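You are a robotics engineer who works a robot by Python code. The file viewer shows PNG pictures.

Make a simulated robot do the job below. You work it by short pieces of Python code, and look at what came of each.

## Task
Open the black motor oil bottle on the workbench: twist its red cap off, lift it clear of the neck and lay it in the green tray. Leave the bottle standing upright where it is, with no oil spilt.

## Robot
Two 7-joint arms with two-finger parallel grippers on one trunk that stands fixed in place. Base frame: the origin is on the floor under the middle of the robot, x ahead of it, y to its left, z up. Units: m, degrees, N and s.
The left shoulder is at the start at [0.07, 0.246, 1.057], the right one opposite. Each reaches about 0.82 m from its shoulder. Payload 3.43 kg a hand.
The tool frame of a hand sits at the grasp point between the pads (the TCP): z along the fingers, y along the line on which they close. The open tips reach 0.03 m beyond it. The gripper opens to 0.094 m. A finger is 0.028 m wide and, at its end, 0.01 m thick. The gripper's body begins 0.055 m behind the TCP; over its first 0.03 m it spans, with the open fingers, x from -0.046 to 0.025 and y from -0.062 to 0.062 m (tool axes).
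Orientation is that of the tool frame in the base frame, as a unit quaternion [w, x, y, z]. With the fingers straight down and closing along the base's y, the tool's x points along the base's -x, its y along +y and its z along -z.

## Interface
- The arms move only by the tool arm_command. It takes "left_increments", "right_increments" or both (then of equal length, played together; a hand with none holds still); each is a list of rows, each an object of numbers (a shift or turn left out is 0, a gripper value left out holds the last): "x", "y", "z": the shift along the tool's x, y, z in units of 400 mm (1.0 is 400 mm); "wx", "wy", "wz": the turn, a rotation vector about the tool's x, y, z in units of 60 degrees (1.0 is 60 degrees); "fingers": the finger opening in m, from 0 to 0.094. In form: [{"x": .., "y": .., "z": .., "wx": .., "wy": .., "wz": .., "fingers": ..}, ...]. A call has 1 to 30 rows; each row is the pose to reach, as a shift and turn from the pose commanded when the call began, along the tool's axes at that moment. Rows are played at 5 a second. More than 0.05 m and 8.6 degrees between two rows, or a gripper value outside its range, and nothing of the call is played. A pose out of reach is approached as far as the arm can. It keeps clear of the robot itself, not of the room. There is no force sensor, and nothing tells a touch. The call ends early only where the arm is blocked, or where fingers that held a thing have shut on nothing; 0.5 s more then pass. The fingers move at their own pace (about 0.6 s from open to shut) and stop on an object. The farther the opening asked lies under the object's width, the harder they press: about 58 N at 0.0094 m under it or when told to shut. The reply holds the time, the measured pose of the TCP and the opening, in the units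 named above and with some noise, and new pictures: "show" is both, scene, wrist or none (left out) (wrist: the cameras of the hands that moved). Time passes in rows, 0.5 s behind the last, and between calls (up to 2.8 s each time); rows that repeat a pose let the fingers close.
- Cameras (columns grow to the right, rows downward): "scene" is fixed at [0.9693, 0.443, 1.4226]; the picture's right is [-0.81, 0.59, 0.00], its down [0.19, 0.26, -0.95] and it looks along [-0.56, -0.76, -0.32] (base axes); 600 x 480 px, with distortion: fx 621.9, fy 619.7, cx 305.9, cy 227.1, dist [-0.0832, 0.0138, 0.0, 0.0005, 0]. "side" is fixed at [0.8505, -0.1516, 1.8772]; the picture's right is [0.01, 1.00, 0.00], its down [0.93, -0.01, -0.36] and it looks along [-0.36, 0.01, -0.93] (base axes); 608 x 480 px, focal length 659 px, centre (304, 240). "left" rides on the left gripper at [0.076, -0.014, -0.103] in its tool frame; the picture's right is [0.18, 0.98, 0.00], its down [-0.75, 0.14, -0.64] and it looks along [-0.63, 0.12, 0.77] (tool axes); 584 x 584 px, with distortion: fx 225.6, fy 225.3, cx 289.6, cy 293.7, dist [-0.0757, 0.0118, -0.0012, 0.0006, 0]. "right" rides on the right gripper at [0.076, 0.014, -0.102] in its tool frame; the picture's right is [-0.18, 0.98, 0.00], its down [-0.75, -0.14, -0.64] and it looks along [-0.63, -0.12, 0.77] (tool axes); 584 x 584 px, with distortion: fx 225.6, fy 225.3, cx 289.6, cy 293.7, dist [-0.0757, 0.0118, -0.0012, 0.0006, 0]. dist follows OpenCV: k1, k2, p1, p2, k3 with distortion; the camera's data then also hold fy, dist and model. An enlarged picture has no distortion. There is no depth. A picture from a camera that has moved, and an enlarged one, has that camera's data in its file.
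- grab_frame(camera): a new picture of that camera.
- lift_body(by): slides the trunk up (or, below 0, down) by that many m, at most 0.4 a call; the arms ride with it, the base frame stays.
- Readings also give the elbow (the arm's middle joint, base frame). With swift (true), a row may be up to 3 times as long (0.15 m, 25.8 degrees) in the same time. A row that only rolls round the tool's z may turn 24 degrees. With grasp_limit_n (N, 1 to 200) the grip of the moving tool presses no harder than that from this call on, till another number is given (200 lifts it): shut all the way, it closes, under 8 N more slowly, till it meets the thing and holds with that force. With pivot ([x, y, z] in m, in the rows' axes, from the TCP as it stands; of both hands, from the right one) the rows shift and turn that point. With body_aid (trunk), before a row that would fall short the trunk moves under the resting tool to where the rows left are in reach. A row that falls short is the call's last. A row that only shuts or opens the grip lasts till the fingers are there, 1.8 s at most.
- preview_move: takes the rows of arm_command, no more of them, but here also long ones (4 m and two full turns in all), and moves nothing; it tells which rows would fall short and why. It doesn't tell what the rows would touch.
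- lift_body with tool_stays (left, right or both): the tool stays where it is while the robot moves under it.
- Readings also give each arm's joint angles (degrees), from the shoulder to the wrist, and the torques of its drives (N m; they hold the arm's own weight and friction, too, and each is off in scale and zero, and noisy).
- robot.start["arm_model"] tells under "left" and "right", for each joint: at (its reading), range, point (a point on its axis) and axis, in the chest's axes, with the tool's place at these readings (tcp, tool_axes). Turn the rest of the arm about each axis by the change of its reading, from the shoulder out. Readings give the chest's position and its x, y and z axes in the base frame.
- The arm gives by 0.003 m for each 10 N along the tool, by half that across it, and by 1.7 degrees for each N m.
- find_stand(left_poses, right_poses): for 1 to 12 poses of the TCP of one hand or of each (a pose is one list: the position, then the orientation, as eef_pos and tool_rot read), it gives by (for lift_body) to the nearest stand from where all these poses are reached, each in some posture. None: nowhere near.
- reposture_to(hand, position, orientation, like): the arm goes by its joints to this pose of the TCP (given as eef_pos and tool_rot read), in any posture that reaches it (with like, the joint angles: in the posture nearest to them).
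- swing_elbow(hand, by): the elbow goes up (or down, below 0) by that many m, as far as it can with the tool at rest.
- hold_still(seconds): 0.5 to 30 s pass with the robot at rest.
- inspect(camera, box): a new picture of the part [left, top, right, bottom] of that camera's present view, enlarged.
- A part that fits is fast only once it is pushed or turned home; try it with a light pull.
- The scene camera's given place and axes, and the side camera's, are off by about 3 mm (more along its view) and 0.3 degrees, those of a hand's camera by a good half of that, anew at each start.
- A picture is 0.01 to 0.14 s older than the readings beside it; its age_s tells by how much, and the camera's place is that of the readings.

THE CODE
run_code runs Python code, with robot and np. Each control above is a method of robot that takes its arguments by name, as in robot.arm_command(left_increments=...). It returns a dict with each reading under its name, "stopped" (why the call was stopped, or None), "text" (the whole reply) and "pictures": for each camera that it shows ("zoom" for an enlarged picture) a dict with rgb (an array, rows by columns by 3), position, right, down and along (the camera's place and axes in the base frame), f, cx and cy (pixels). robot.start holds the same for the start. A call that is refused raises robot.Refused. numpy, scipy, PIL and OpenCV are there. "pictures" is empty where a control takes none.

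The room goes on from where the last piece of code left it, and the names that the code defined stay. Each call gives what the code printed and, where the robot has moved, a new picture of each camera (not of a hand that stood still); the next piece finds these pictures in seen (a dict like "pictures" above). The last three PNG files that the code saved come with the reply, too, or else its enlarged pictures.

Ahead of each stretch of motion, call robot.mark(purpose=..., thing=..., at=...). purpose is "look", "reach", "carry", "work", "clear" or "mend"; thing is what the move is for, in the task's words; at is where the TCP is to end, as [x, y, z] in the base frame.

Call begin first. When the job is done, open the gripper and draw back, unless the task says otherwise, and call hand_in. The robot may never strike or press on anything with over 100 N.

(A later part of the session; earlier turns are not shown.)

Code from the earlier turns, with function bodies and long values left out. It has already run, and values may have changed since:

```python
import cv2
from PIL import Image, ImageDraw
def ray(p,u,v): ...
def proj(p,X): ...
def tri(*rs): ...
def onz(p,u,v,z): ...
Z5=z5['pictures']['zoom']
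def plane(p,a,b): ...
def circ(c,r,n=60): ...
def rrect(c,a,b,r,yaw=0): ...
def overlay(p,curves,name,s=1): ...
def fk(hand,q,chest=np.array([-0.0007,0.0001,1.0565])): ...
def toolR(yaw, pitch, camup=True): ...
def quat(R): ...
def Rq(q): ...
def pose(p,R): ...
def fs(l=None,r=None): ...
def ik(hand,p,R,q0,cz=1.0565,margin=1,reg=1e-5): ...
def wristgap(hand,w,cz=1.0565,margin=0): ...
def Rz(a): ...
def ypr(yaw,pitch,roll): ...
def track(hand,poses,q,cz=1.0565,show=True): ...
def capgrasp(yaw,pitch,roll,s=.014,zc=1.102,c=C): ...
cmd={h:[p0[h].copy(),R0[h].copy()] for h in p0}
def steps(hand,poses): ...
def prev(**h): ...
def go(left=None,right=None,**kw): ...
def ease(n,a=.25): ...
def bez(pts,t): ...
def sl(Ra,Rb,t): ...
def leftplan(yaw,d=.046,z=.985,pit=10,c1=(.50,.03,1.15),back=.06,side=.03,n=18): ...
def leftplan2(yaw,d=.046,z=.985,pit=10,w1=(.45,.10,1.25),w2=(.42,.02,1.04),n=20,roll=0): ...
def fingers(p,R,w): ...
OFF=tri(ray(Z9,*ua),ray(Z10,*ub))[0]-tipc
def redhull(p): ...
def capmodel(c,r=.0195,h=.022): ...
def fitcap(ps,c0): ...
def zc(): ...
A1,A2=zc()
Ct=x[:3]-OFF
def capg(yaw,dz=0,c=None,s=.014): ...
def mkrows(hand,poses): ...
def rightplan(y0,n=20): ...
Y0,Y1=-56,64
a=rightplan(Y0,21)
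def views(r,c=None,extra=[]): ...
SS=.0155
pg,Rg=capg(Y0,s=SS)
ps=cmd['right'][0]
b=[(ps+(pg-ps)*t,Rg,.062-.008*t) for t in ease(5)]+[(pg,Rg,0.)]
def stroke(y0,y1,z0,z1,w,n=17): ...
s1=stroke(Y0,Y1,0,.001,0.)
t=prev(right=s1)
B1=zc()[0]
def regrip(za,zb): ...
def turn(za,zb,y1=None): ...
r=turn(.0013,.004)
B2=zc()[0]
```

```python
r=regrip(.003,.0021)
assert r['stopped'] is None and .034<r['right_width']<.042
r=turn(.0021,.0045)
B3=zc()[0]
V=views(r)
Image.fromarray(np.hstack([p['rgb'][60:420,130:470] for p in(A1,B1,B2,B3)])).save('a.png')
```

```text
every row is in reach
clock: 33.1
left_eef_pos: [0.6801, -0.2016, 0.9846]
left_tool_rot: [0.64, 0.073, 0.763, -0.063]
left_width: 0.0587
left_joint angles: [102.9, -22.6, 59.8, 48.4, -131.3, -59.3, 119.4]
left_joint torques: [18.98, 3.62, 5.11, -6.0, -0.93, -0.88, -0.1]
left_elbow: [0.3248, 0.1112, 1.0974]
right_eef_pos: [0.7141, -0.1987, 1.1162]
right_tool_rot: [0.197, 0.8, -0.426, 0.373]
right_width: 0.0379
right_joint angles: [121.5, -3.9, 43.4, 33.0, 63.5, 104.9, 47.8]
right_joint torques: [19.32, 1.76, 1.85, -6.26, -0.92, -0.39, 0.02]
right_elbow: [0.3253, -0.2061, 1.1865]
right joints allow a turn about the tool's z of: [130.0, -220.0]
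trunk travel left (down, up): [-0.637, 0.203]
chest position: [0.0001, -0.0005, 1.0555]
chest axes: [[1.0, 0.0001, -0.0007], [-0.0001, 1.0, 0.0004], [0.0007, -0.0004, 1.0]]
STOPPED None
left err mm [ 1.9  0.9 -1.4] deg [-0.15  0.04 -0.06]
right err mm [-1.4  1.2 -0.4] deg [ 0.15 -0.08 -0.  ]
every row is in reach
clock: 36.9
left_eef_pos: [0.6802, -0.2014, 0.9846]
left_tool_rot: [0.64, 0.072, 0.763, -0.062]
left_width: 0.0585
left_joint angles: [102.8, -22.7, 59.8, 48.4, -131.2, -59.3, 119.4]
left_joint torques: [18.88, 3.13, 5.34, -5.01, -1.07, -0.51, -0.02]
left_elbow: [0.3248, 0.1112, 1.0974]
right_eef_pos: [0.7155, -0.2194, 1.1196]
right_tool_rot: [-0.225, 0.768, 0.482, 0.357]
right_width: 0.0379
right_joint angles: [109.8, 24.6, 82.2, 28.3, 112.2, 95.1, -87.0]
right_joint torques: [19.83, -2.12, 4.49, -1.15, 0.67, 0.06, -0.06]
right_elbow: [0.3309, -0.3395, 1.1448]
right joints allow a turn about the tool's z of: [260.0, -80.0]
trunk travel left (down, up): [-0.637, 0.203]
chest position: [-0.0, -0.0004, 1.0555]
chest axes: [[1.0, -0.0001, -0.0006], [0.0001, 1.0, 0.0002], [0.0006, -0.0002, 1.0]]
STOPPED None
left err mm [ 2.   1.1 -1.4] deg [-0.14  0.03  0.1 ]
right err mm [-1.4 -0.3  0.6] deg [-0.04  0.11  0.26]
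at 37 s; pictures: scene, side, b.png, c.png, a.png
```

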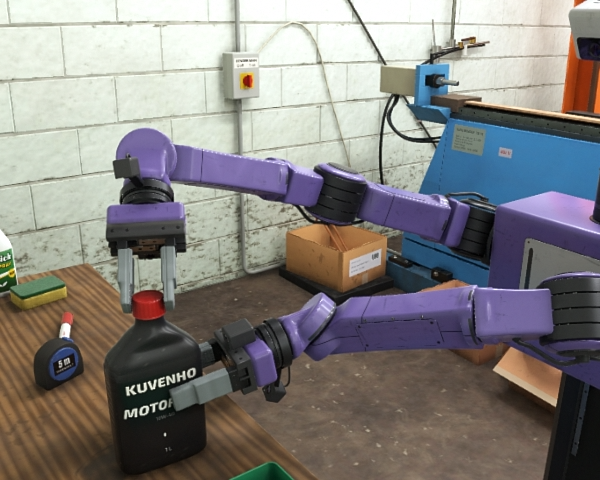

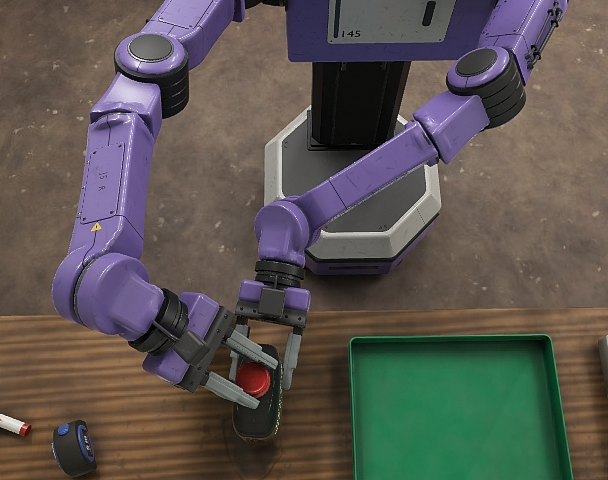

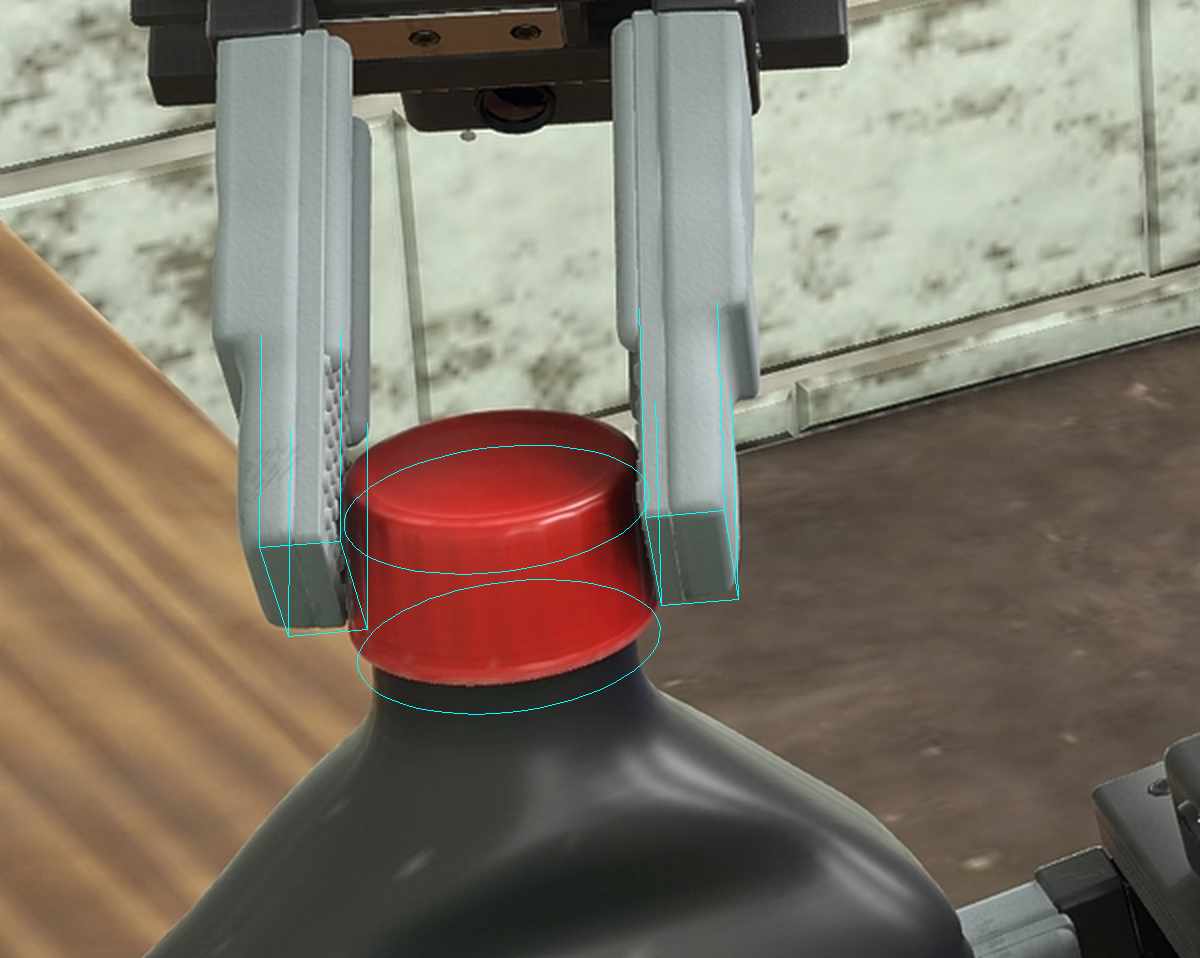

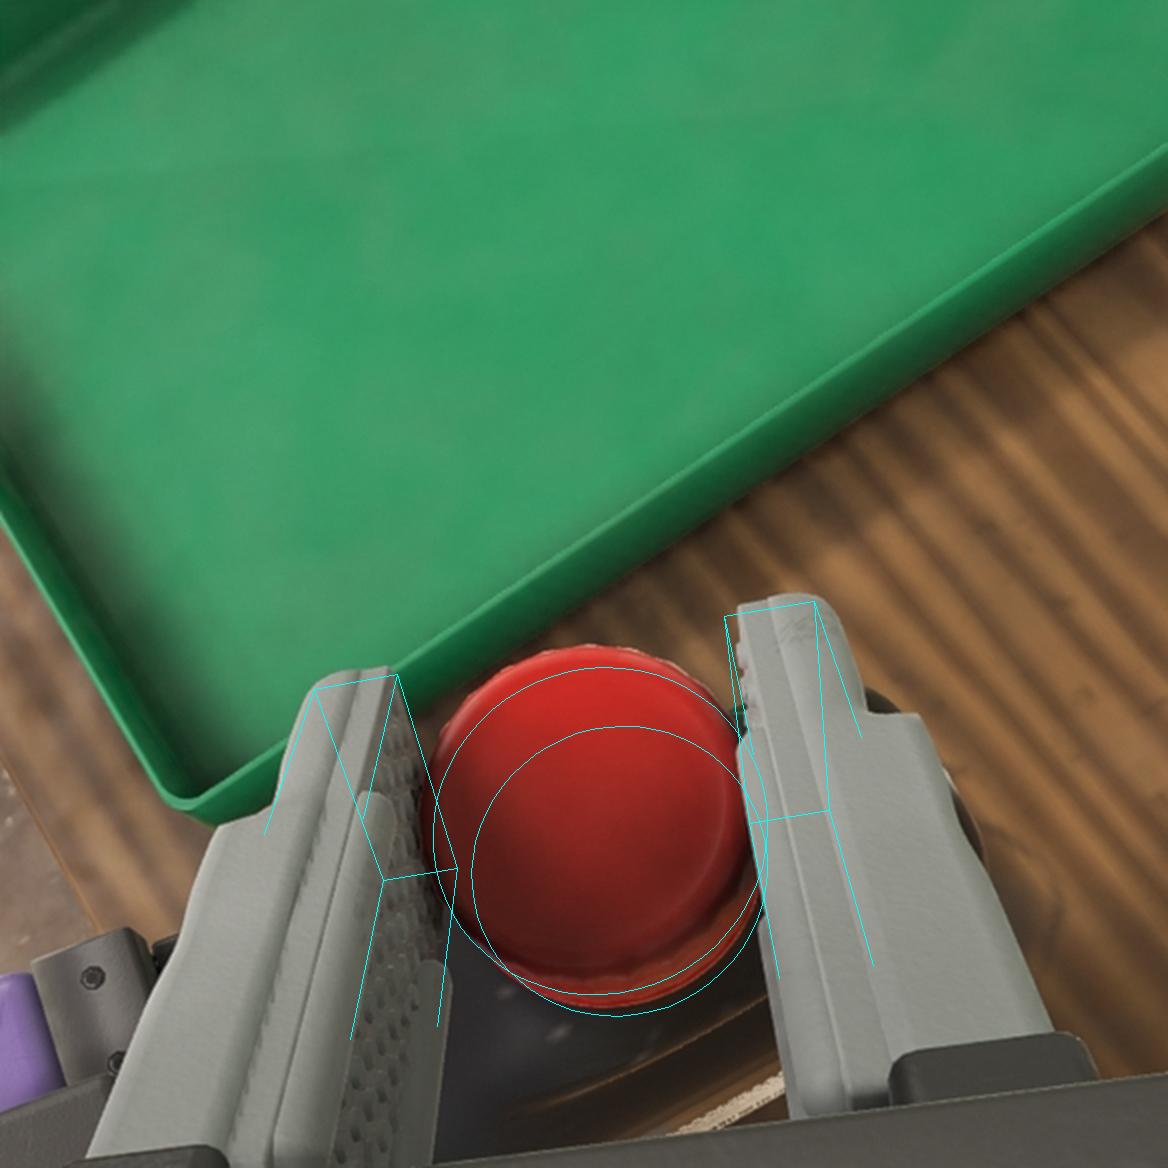

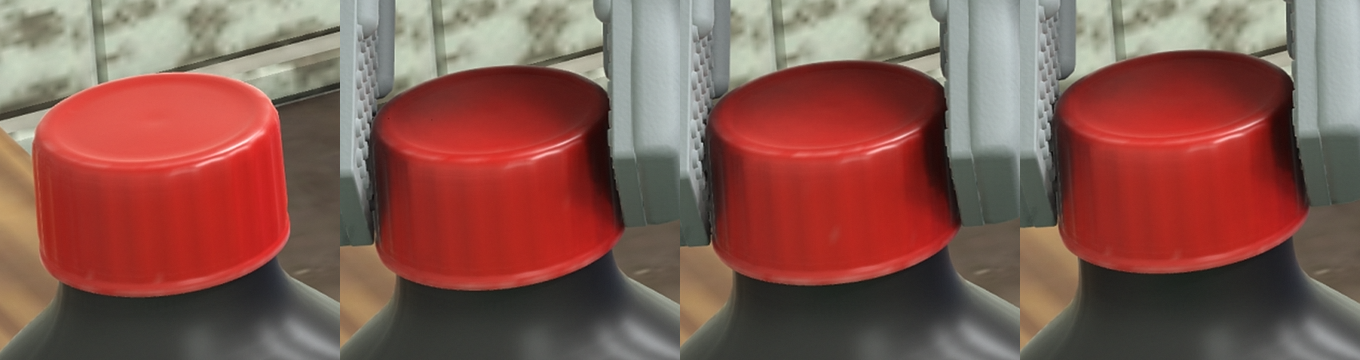

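```python
l1=[(*capg(Y1,z,s=SS),0.) for z in(.006,.008)]
l2=[(*capg(Y1-12*t**1.5,.008+.040*t,s=SS),0.) for t in ease(7)]
print(prev(right=l1+l2))
robot.mark(purpose='carry',thing='red cap',at=[float(x) for x in l2[-1][0]])
r=go(right=l1)
if r['stopped'] is None and r['right_joint torques'][0]<23 and r['right_joint torques'][4]<1.4:
    r=go(right=l2)
Za=robot.inspect(camera='scene',box=[90,230,230,342])['pictures']['zoom']
Zb=robot.inspect(camera='scene',box=[90,280,340,480])['pictures']['zoom']
Zc=robot.inspect(camera='right',box=[100,20,420,340])['pictures']['zoom']
```

```text
every row is in reach
clock: 37.7
left_eef_pos: [0.6802, -0.2014, 0.9846]
left_tool_rot: [0.639, 0.072, 0.763, -0.062]
left_width: 0.0585
left_joint angles: [102.8, -22.7, 59.8, 48.3, -131.2, -59.3, 119.3]
left_joint torques: [18.36, 2.4, 5.36, -5.85, -1.14, -0.48, 0.0]
left_elbow: [0.3248, 0.1112, 1.0974]
right_eef_pos: [0.7165, -0.2182, 1.1229]
right_tool_rot: [-0.225, 0.769, 0.48, 0.358]
right_width: 0.0379
right_joint angles: [110.0, 23.2, 81.9, 25.8, 111.9, 96.5, -87.9]
right_joint torques: [20.12, -1.93, 4.34, -1.44, 0.66, -0.05, -0.07]
right_elbow: [0.3306, -0.3317, 1.1479]
right joints allow a turn about the tool's z of: [260.0, -80.0]
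trunk travel left (down, up): [-0.637, 0.203]
chest position: [-0.0001, -0.0004, 1.0555]
chest axes: [[1.0, 0.0, -0.0005], [0.0, 1.0, 0.0002], [0.0005, -0.0002, 1.0]]
STOPPED None
left err mm [ 2.   1.1 -1.4] deg [-0.13  0.12  0.09]
right err mm [-0.4  0.9  0.4] deg [0.07 0.12 0.01]
clock: 39.6
left_eef_pos: [0.6802, -0.2014, 0.9846]
left_tool_rot: [0.64, 0.072, 0.763, -0.062]
left_width: 0.0585
left_joint angles: [102.8, -22.7, 59.8, 48.4, -131.2, -59.3, 119.4]
left_joint torques: [18.98, 3.25, 5.39, -5.35, -0.98, -0.63, -0.08]
left_elbow: [0.3248, 0.1112, 1.0974]
right_eef_pos: [0.715, -0.2168, 1.1623]
right_tool_rot: [-0.186, 0.814, 0.399, 0.379]
right_width: 0.038
right_joint angles: [115.5, 29.4, 81.5, 40.1, 109.4, 84.1, -65.4]
right_joint torques: [18.34, -1.43, 5.75, -1.51, 0.49, -0.41, 0.0]
right_elbow: [0.3144, -0.3651, 1.1674]
right joints allow a turn about the tool's z of: [240.0, -100.0]
trunk travel left (down, up): [-0.637, 0.203]
chest position: [-0.0001, -0.0004, 1.0555]
chest axes: [[1.0, 0.0, -0.0005], [0.0, 1.0, 0.0003], [0.0005, -0.0003, 1.0]]
STOPPED None
left err mm [ 2.   1.1 -1.4] deg [-0.14  0.03  0.1 ]
right err mm [ 0.1  1.  -0.2] deg [-0.03  0.05  0.24]
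at 40 s; pictures: scene, right, side, 138_zoom.png, 139_zoom.png, 140_zoom.png
```

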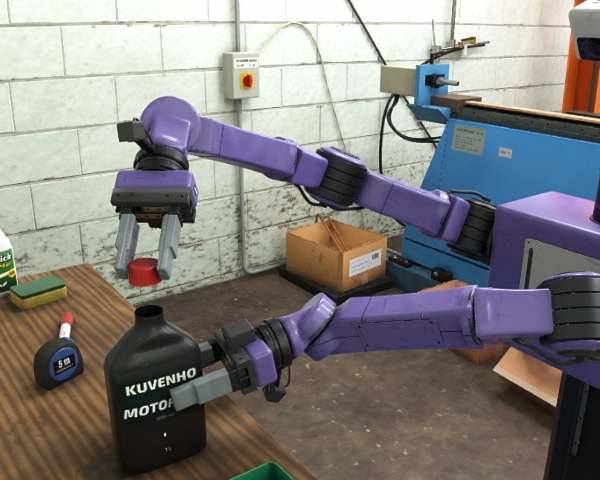

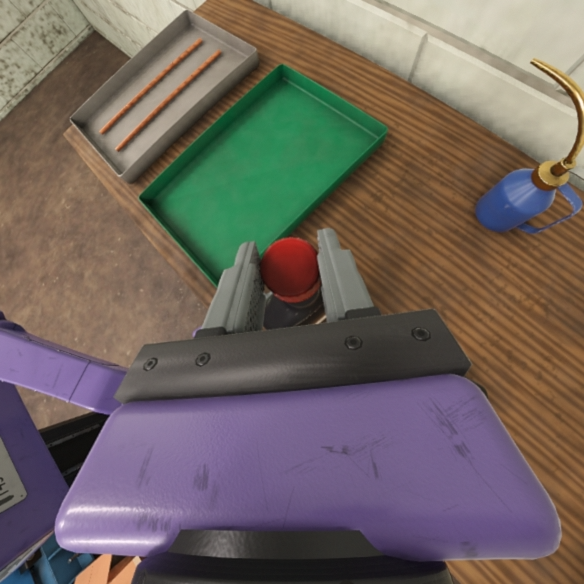

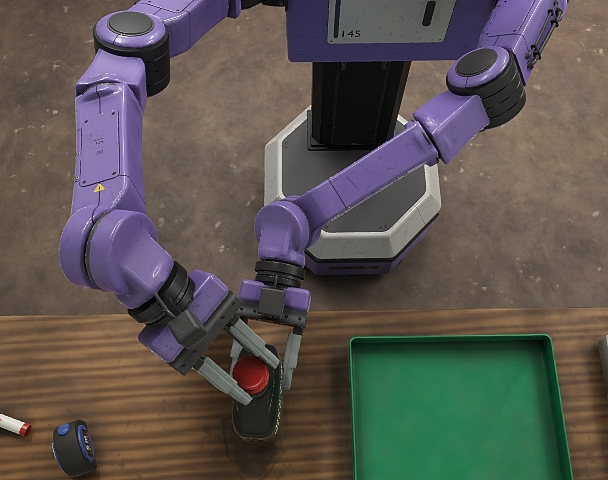

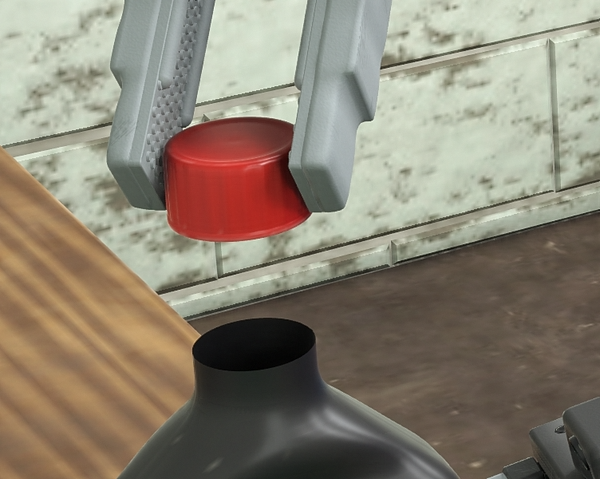

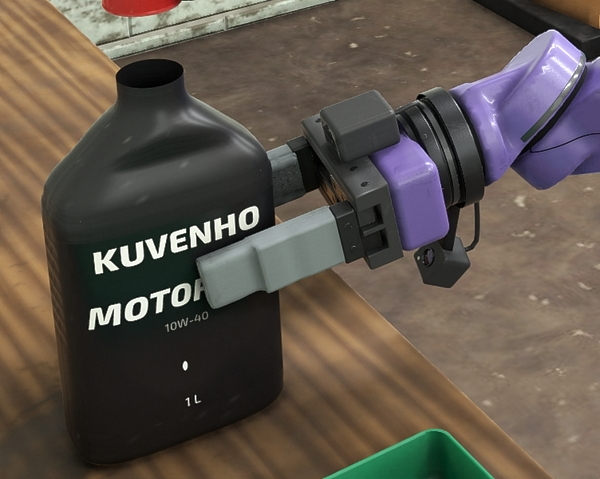

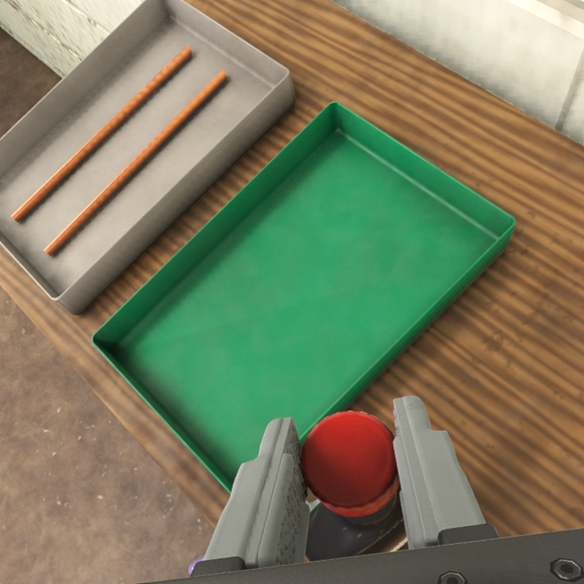

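```python
from scipy.ndimage import gaussian_filter
def corr(p): 
    q=dict(p);q['position']=np.array(p['position'])-OFF;return q
Ss=corr(robot.inspect(camera='side',box=[280,290,590,480])['pictures']['zoom'])
Sl=robot.inspect(camera='left',box=[330,0,584,254])['pictures']['zoom']
Sc=corr(robot.inspect(camera='scene',box=[0,330,330,480])['pictures']['zoom'])
Sside=corr(robot.grab_frame(camera='side')['pictures']['side']);Sleft=robot.grab_frame(camera='left')['pictures']['left']
def ortho(p,xr,yr,z,res=.001):
    X,Y=np.meshgrid(np.arange(*xr,res),np.arange(*yr,res),indexing='ij')
    uv=proj(p,np.stack([X.ravel(),Y.ravel(),X.ravel()*0+z],1)).astype(np.float32)
    return cv2.remap(p['rgb'],uv[:,0].reshape(X.shape),uv[:,1].reshape(X.shape),cv2.INTER_LINEAR)
def bp(im,a,b):
    g=np.log(im.astype(float).mean(2)+5);g=gaussian_filter(g,a)-gaussian_filter(g,b);return (g-g.mean())/g.std()
def sweep(p,q,xr,yr,a=1.5,b=8):
    zs=np.arange(.862,.895,.001);c=[(bp(ortho(p,xr,yr,z),a,b)*bp(ortho(q,xr,yr,z),a,b)).mean() for z in zs]
    return zs[np.argmax(c)].round(4),np.max(c).round(2)
print('bench side/scene',sweep(Sside,Sc,(.59,.66),(-.42,-.30)),sweep(Sside,Sc,(.79,.83),(-.38,-.27)),sweep(Ss,Sc,(.59,.64),(-.15,-.12)))
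print('bench side/right',sweep(Ss,Zc,(.73,.83),(-.15,-.10)))
print('bench side/left',sweep(Sside,Sleft,(.66,.76),(-.34,-.27)),sweep(Ss,Sl,(.66,.78),(-.17,-.10)))
print('tray floor',sweep(Ss,Zc,(.67,.83),(-.03,.19),2,10))
print('rim',tri(ray(Zc,94,340),ray(Sside,550,336)),tri(ray(corr(Z5),518,404),ray(Sside,351,338.5)))
for uv in[(94,340),(333,102),(515,219)]:print(onz(Zc,*uv,.911))
Image.fromarray(np.hstack([ortho(p,(.6,.85),(-.2,.25),.88) for p in(Ss,Zc)])).save('a.png')
Image.fromarray(Sl['rgb']).save('b.png')
```

```text
bench side/scene (np.float64(0.895), np.float64(0.1)) (np.float64(0.883), np.float64(0.14)) (np.float64(0.874), np.float64(0.51))
bench side/right (np.float64(0.883), np.float64(0.08))
bench side/left (np.float64(0.884), np.float64(0.3)) (np.float64(0.879), np.float64(0.26))
tray floor (np.float64(0.894), np.float64(0.62))
rim (array([0.63339852, 0.21897083, 0.91252463]), [np.float64(0.0012392379085509292), np.float64(0.001239237908550683)]) (array([ 0.63286937, -0.07793074,  0.91126745]), [np.float64(0.0015195171257182684), np.float64(0.0015195171257184482)])
[0.63436065 0.2204903  0.911     ]
[1.07313279 0.22606719 0.911     ]
[ 1.07483357 -0.07168742  0.911     ]
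at 40 s; pictures: a.png, b.png
```

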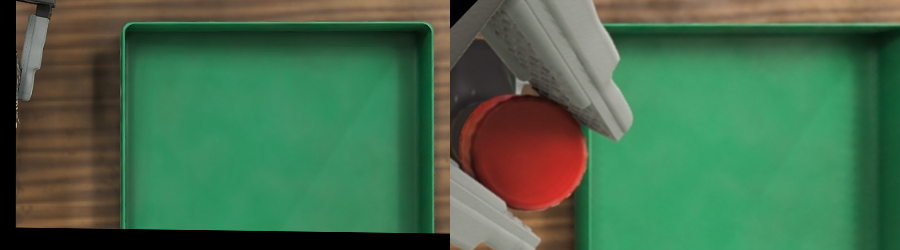

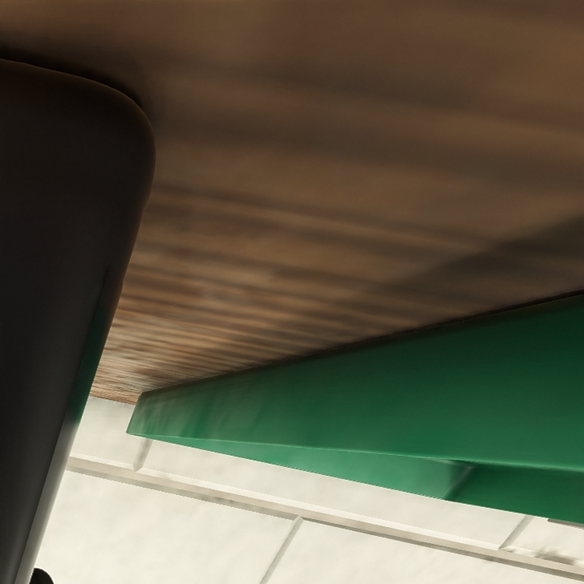

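```python
def onplane(p,uv,a,b):
    a=np.array([*a,0]);b=np.array([*b,0]);n=np.cross(b-a,[0,0,1]);o,d=ray(p,*uv);return o+d*((a-o)@n)/(d@n)
for uv in[(583,292),(400,334),(142,393),(583,474),(127,433)]:print(uv,onplane(Sl,uv,(.633,-.080),(1.075,-.073)).round(4))
Zd=robot.inspect(camera='right',box=[130,130,250,250])['pictures']['zoom']
Ze=robot.inspect(camera='right',box=[230,50,400,170])['pictures']['zoom']
def st(im):
    g=bp(im,1.5,12);return np.clip(128+50*g,0,255).astype(np.uint8)
zs=np.arange(.865,.92,.002)
for xr,yr in[((.68,.82),(.0,.17)),((.74,.82),(-.03,.08)),((.7,.82),(.08,.17))]:
    c=[(bp(ortho(Ss,xr,yr,z),1.5,6)[8:-8,8:-8]*bp(ortho(Zc,xr,yr,z),1.5,6)[8:-8,8:-8]).mean() for z in zs];print(zs[np.argmax(c)],max(c))
Image.fromarray(Zd['rgb']).resize((1168,1168)).save('a.png');Image.fromarray(Ss['rgb']).resize((Ss['rgb'].shape[1]*2,Ss['rgb'].shape[0]*2)).save('b.png');Image.fromarray(Ze['rgb']).save('c.png')
```

```text
(583, 292) [ 0.7081 -0.0788  0.8806]
(400, 334) [ 0.76   -0.078   0.8805]
(142, 393) [ 1.0709 -0.0731  0.8801]
(583, 474) [ 0.6802 -0.0793  0.9152]
(127, 433) [ 1.0718 -0.073   0.9133]
0.889 0.8659044641962896
0.889 0.7888862874974427
0.889 0.9164719518697879
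at 40 s; pictures: a.png, b.png, c.png
```

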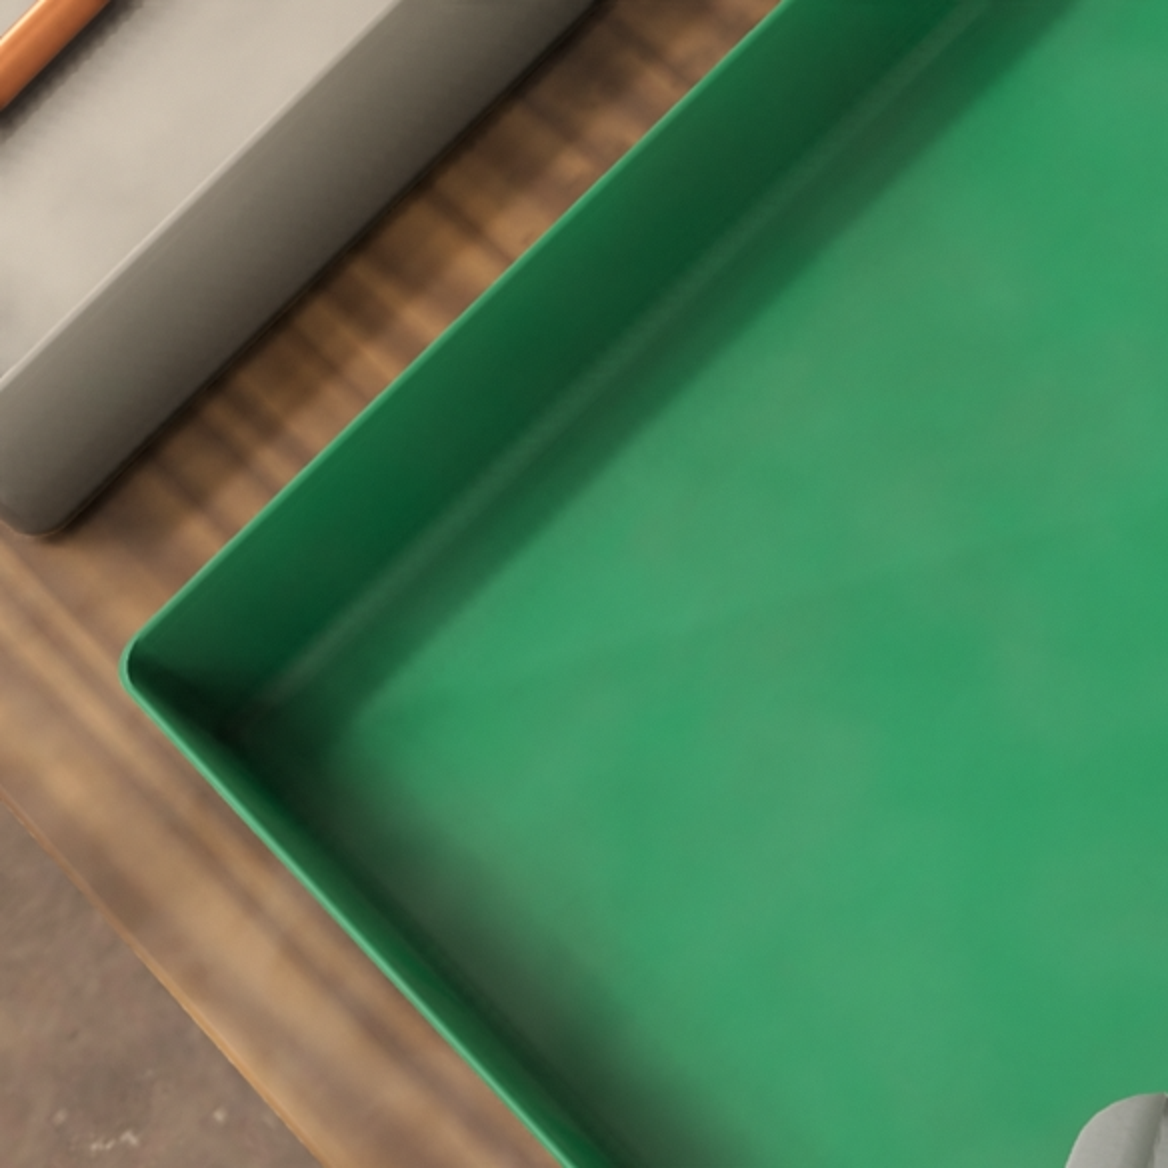

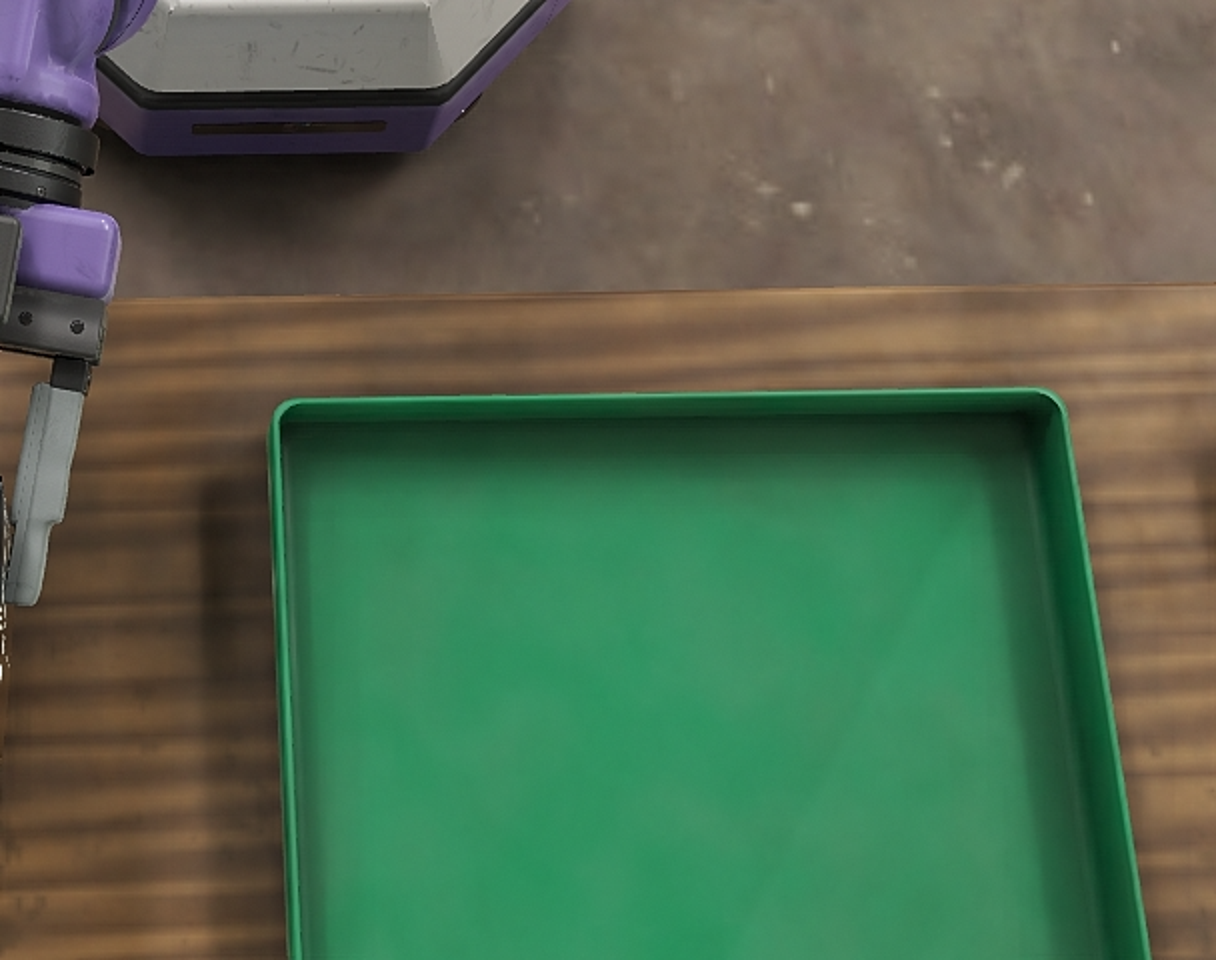

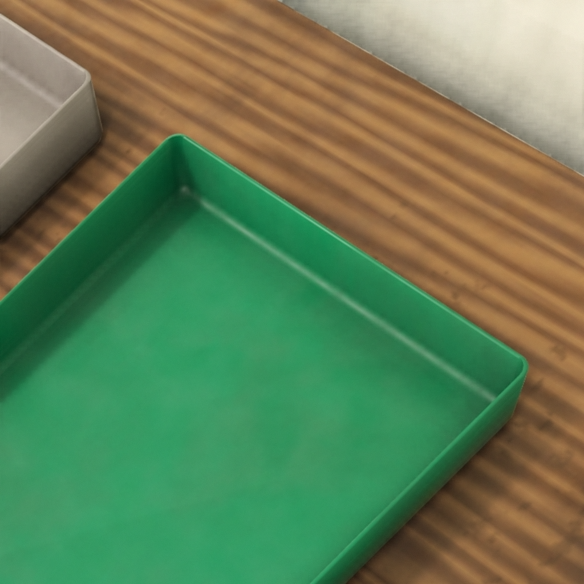

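```python
pl,Rl=cmd['left'];pb=pl-.06*Rl[:,2]
L=[(pl,Rl,.066),(pl,Rl,.094)]+[(pl-d*Rl[:,2],Rl,.094) for d in(.006,.02,.04,.06)]
pe=np.array([.53,.22,1.05])
n=16;v=np.sin(np.pi/2*np.clip((1-(np.arange(n)+.5)/n)/.4,0,1));v[:3]*=[1.3,1.15,1.05];ts=np.cumsum(v)/v.sum()
L+=[(bez([pb,pb-.055*Rl[:,2]+[0,.01,0],[.55,.08,1.02],pe],t),ypr(-11+11*t,10+30*t**1.5,0),.094) for t in ts]
t=prev(left=L);print(steps('left',L),t)
for p,R,w in L[4:12]:print((p+R@[0,-.047,.03]).round(3))
if t.startswith('every') and steps('left',L)[0]<.05:
    robot.mark(purpose='clear',thing='black motor oil bottle',at=[float(x) for x in pe])
    r=go(left=L)
```

```text
(np.float64(0.0377), np.float64(2.83)) every row is in reach
[ 0.66  -0.247  0.988]
[ 0.64  -0.243  0.991]
[ 0.627 -0.232  0.994]
[ 0.617 -0.213  0.996]
[ 0.609 -0.19   0.997]
[ 0.602 -0.164  0.999]
[ 0.595 -0.134  1.001]
[ 0.589 -0.101  1.004]
clock: 44.6
left_eef_pos: [0.5315, 0.2223, 1.0488]
left_tool_rot: [0.424, 0.0, 0.906, -0.004]
left_width: 0.0936
left_joint angles: [138.6, 62.7, 59.5, 126.6, -89.2, -76.8, 90.5]
left_joint torques: [10.96, -3.94, 7.98, -3.84, -0.51, -0.1, -0.11]
left_elbow: [0.1824, 0.4914, 1.1642]
right_eef_pos: [0.7146, -0.2165, 1.1624]
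right_tool_rot: [-0.186, 0.814, 0.399, 0.379]
right_width: 0.038
right_joint angles: [115.5, 29.4, 81.5, 40.0, 109.4, 84.2, -65.4]
right_joint torques: [18.91, -1.71, 5.74, -1.4, 0.44, -0.36, 0.0]
right_elbow: [0.3144, -0.3651, 1.1674]
left joints allow a turn about the tool's z of: [260.0, -80.0]
trunk travel left (down, up): [-0.637, 0.203]
chest position: [0.0001, 0.0011, 1.0566]
chest axes: [[1.0, 0.0, -0.0001], [0.0, 1.0, 0.0], [0.0001, 0.0, 1.0]]
STOPPED None
left err mm [ 1.5  2.3 -1.2] deg [-0.42 -0.16 -0.19]
right err mm [-0.3  1.3 -0.1] deg [-0.03  0.05  0.24]
at 45 s; pictures: scene, left, side
```

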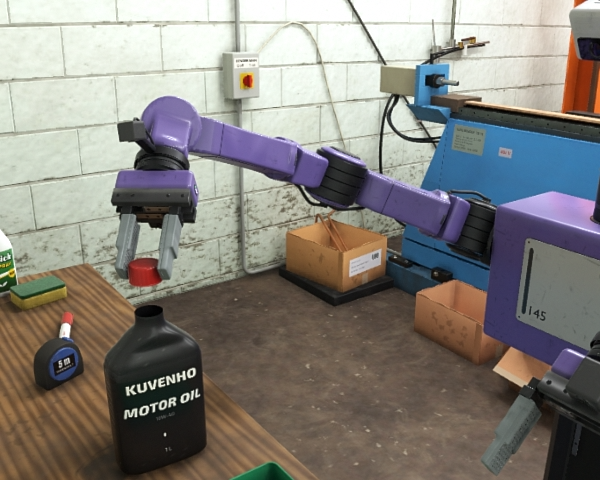

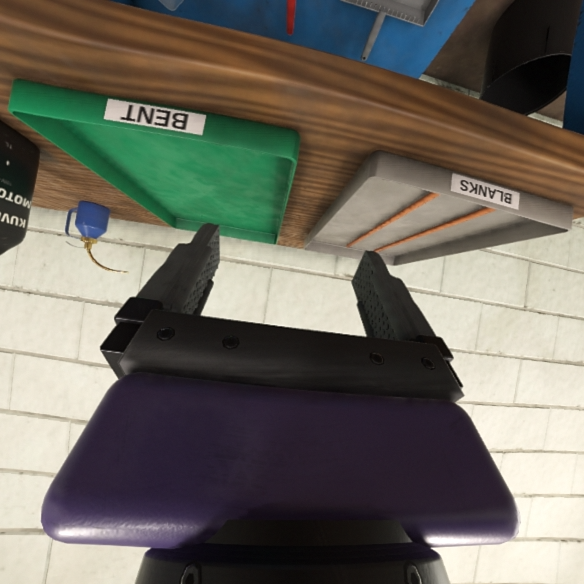

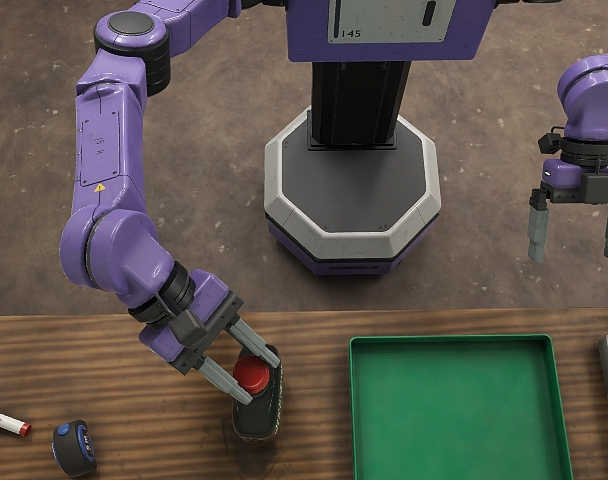

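```python
c0=Ct+[0,0,.048];T=np.array([.755,.015,.905+.022]);YE=20
K=[]
for t in ease(16):
    c=bez([c0,[.735,-.05,c0[2]+.01],[T[0],T[1],1.10],T],t)
    u=min(1,t/.75);u=1-(1-u)**2
    K.append((*capg(52+(YE-52)*u,c=c,s=SS),0.))
def boxpts(x,y,z): return np.array([[a,b,c] for a in np.linspace(*x,5) for b in np.linspace(*y,7) for c in np.linspace(*z,5)])
HP=np.vstack([boxpts((-.016,.016),(-.035,.035),(-.055,.03)),boxpts((-.046,.025),(-.062,.062),(-.11,-.055)),boxpts((-.07,.07),(-.07,.07),(-.26,-.14))])
def dbox(X,lo,hi): return np.linalg.norm(np.maximum(0,np.maximum(np.array(lo)-X,X-np.array(hi))),axis=1).min()
for p,R,w in K:
    X=p+HP@R.T
    print(p.round(3),round(min(dbox(X,(.66,-.24,.88),(.785,-.178,1.06)),dbox(X,(.69,-.235,1.06),(.755,-.185,1.106))),3),round(dbox(X,(.63,-.08,.88),(.637,.22,.915)),3))
t=prev(right=K+[capg(YE,c=T-[0,0,.024],s=SS)]);print(steps('right',K),t)
if t.startswith('every'):
    robot.mark(purpose='carry',thing='red cap',at=[float(x) for x in capg(YE,c=T-[0,0,.021],s=SS)[0]])
    r=go(right=K)
    Zf=robot.inspect(camera='right',box=[110,10,470,370])['pictures']['zoom']
    zs=np.arange(.872,.90,.0005)
    for xr,yr in[((.785,.83),(-.04,.12)),((.80,.90),(-.03,.15))]:
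      for nm,o in(('side',Ss),('wrist',Zc)):
        if nm=='side' and xr[1]>.84: continue
        c=[(bp(ortho(o,xr,yr,z),1.5,6)[6:-6,6:-6]*bp(ortho(Zf,xr,yr,z),1.5,6)[6:-6,6:-6]).mean() for z in zs];print(nm,zs[np.argmax(c)],max(c))
```

```text
[ 0.715 -0.211  1.163] 0.025 0.245
[ 0.717 -0.191  1.163] 0.026 0.239
[ 0.719 -0.163  1.163] 0.026 0.232
[ 0.721 -0.133  1.16 ] 0.039 0.226
[ 0.724 -0.106  1.153] 0.048 0.221
[ 0.727 -0.081  1.144] 0.041 0.215
[ 0.73  -0.06   1.132] 0.046 0.206
[ 0.733 -0.042  1.117] 0.058 0.195
[ 0.736 -0.026  1.099] 0.07 0.181
[ 0.738 -0.014  1.077] 0.081 0.163
[ 0.741 -0.004  1.052] 0.074 0.138
[0.742 0.004 1.024] 0.073 0.11
[0.744 0.008 0.993] 0.077 0.08
[0.744 0.011 0.963] 0.079 0.052
[0.745 0.011 0.942] 0.079 0.033
[0.745 0.011 0.935] 0.079 0.028
(np.float64(0.0317), np.float64(5.03)) every row is in reach
clock: 48.8
left_eef_pos: [0.5316, 0.2223, 1.0488]
left_tool_rot: [0.424, -0.001, 0.906, -0.003]
left_width: 0.0936
left_joint angles: [138.6, 62.6, 59.5, 126.6, -89.3, -76.8, 90.6]
left_joint torques: [10.48, -4.24, 7.72, -3.65, -0.55, 0.03, -0.05]
left_elbow: [0.1824, 0.4914, 1.1642]
right_eef_pos: [0.7437, 0.0125, 0.9365]
right_tool_rot: [-0.074, 0.893, 0.158, 0.415]
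right_width: 0.038
right_joint angles: [106.8, 5.0, 58.7, 57.5, 76.7, 38.3, 35.8]
right_joint torques: [19.16, 1.89, 6.12, -4.18, -0.3, -0.65, -0.07]
right_elbow: [0.3557, -0.2461, 1.1274]
right joints allow a turn about the tool's z of: [180.0, -210.0]
trunk travel left (down, up): [-0.637, 0.203]
chest position: [0.0002, 0.0012, 1.057]
chest axes: [[1.0, 0.0, -0.0002], [0.0, 1.0, -0.0001], [0.0002, 0.0001, 1.0]]
STOPPED None
left err mm [ 1.6  2.3 -1.2] deg [-0.36 -0.16 -0.04]
right err mm [-0.9  1.3  1.7] deg [0.01 0.15 0.09]
side 0.8854999999999985 0.04490463777166488
wrist 0.8879999999999982 0.15529197013054705
wrist 0.889999999999998 0.38959892613236
at 49 s; pictures: scene, right, side, 154_zoom.png
```

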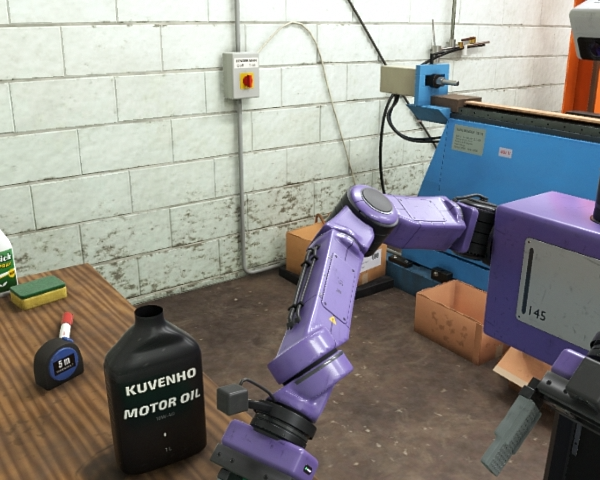

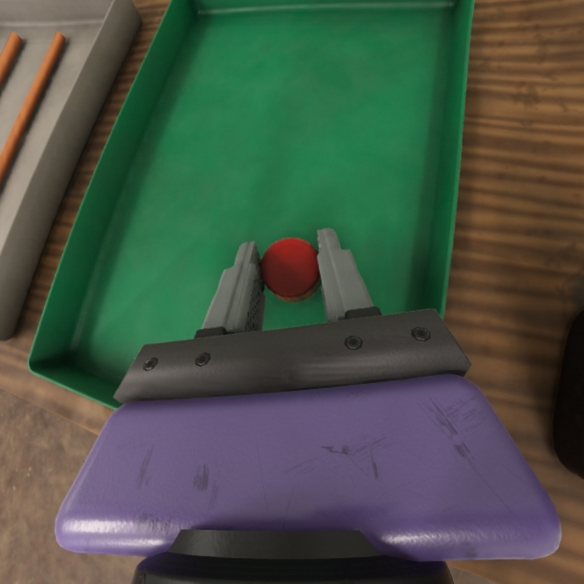

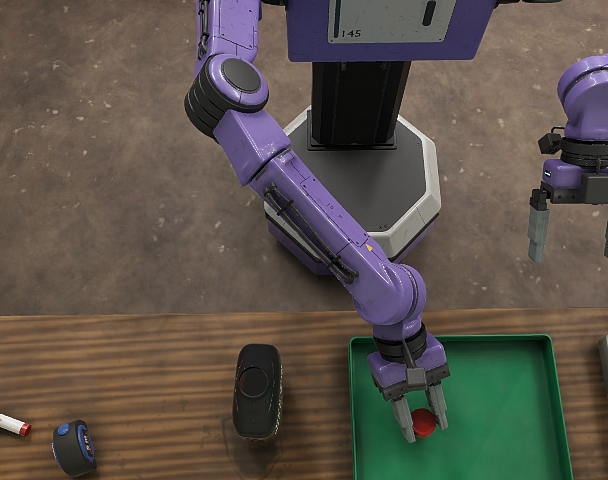

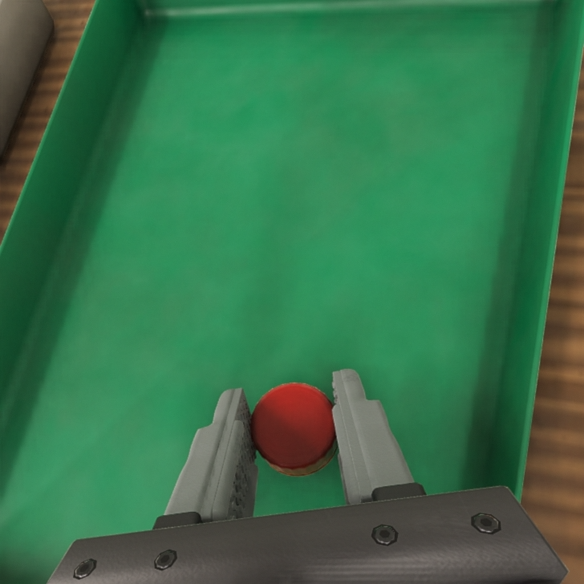

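```python
D=[(*capg(YE,c=T-[0,0,.0205*t],s=SS),0.) for t in(.2,.5,.78,.94,1)]
r=go(right=D)
```

```text
clock: 50.1
left_eef_pos: [0.5314, 0.2223, 1.0489]
left_tool_rot: [0.424, -0.001, 0.906, -0.003]
left_width: 0.0936
left_joint angles: [138.6, 62.6, 59.5, 126.6, -89.3, -76.8, 90.6]
left_joint torques: [10.72, -4.41, 8.0, -3.41, -0.58, 0.02, -0.05]
left_elbow: [0.1824, 0.4914, 1.1642]
right_eef_pos: [0.7429, 0.0119, 0.9143]
right_tool_rot: [-0.075, 0.892, 0.159, 0.417]
right_width: 0.038
right_joint angles: [105.2, 4.9, 57.7, 57.8, 74.5, 36.4, 38.9]
right_joint torques: [19.29, 1.59, 6.03, -4.05, -0.3, -0.46, -0.02]
right_elbow: [0.3544, -0.2464, 1.1179]
right joints allow a turn about the tool's z of: [170.0, -210.0]
trunk travel left (down, up): [-0.637, 0.203]
chest position: [-0.0, 0.0012, 1.0571]
chest axes: [[1.0, 0.0, 0.0], [0.0, 1.0, -0.0001], [0.0, 0.0001, 1.0]]
STOPPED None
left err mm [ 1.4  2.3 -1.1] deg [-0.36 -0.16 -0.04]
right err mm [-1.7  0.7 -0. ] deg [ 0.11 -0.09  0.25]
at 50 s; pictures: scene, right, side
```

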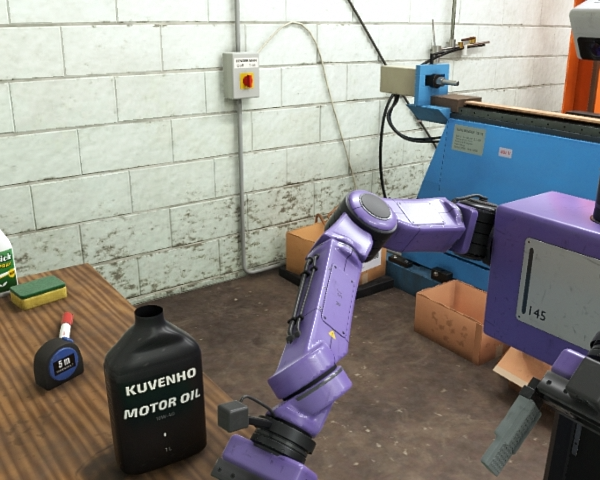

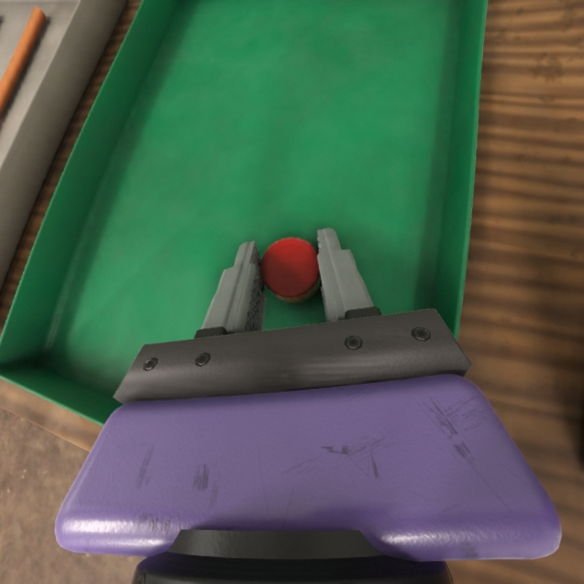

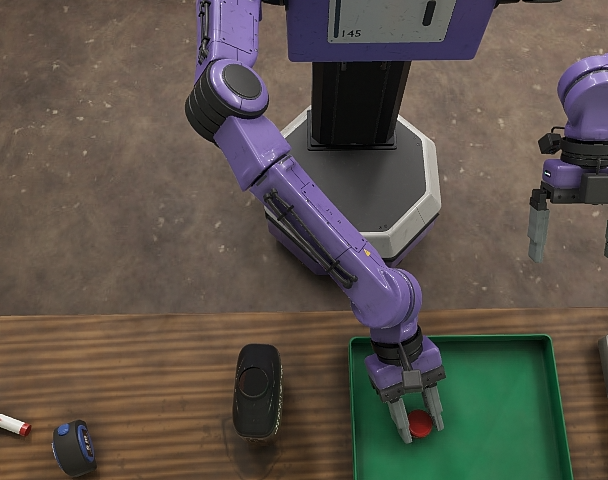

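```python
D=[(*capg(YE,c=T-[0,0,d],s=SS),0.) for d in(.022,.023)]
r=go(right=D)
def release():
    pr,Rr=cmd['right'];pe=pr+np.array([-.13,-.04,.17])
    U=[(pr,Rr,.056)]+[(bez([pr,pr+[-.01,-.003,.09],pe],t),Rr,.056+.038*min(1,2*t)) for t in ease(10,.35)]
    t=prev(right=U);print(steps('right',U),t);assert t.startswith('every')
    robot.mark(purpose='clear',thing='red cap',at=[float(x) for x in pe])
    return go(right=U)
if r['right_joint torques'][0]<18.2:
    r=release()
    robot.inspect(camera='side',box=[210,300,500,480]);robot.inspect(camera='scene',box=[70,280,320,480])
```

```text
clock: 50.6
left_eef_pos: [0.531, 0.2221, 1.0492]
left_tool_rot: [0.424, 0.0, 0.906, -0.003]
left_width: 0.0936
left_joint angles: [138.5, 62.6, 59.5, 126.6, -89.4, -76.8, 90.6]
left_joint torques: [10.36, -4.36, 7.76, -3.25, -0.6, 0.02, -0.07]
left_elbow: [0.1824, 0.4914, 1.1642]
right_eef_pos: [0.7431, 0.0123, 0.9143]
right_tool_rot: [-0.074, 0.892, 0.159, 0.417]
right_width: 0.038
right_joint angles: [105.0, 4.7, 57.7, 57.4, 74.6, 36.5, 38.7]
right_joint torques: [17.06, 0.05, 5.26, -3.72, -0.17, -0.39, 0.04]
right_elbow: [0.358, -0.2437, 1.1145]
right joints allow a turn about the tool's z of: [170.0, -210.0]
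trunk travel left (down, up): [-0.637, 0.203]
chest position: [-0.0004, 0.001, 1.0571]
chest axes: [[1.0, -0.0001, 0.0005], [0.0001, 1.0, 0.0001], [-0.0005, -0.0001, 1.0]]
STOPPED None
left err mm [ 1.   2.1 -0.8] deg [-0.31 -0.16 -0.15]
right err mm [-1.5  1.1  2.5] deg [ 0.   -0.11  0.2 ]
(np.float64(0.0329), np.float64(0.0)) every row is in reach
clock: 53.6
left_eef_pos: [0.5318, 0.2223, 1.0489]
left_tool_rot: [0.424, -0.001, 0.906, -0.002]
left_width: 0.0936
left_joint angles: [137.2, 62.9, 60.8, 126.7, -89.6, -77.5, 90.7]
left_joint torques: [10.46, -3.69, 8.06, -3.16, -0.65, 0.12, -0.12]
left_elbow: [0.1846, 0.4918, 1.1606]
right_eef_pos: [0.6158, -0.0284, 1.0826]
right_tool_rot: [-0.074, 0.892, 0.158, 0.418]
right_width: 0.0942
right_joint angles: [135.0, 24.5, 59.7, 95.6, 75.3, 51.7, 43.3]
right_joint torques: [15.24, 1.64, 6.64, -5.39, -0.6, -0.51, -0.02]
right_elbow: [0.2766, -0.346, 1.2394]
right joints allow a turn about the tool's z of: [180.0, -210.0]
trunk travel left (down, up): [-0.637, 0.203]
chest position: [0.0003, -0.0002, 1.0575]
chest axes: [[1.0, 0.0, -0.0003], [0.0, 1.0, -0.0001], [0.0003, 0.0001, 1.0]]
STOPPED None
left err mm [ 1.8  2.3 -1.1] deg [-0.26 -0.16  0.01]
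right err mm [1.2 0.4 0.8] deg [ 0.07 -0.2   0.09]
at 54 s; pictures: scene, right, side, 161_zoom.png, 162_zoom.png
```

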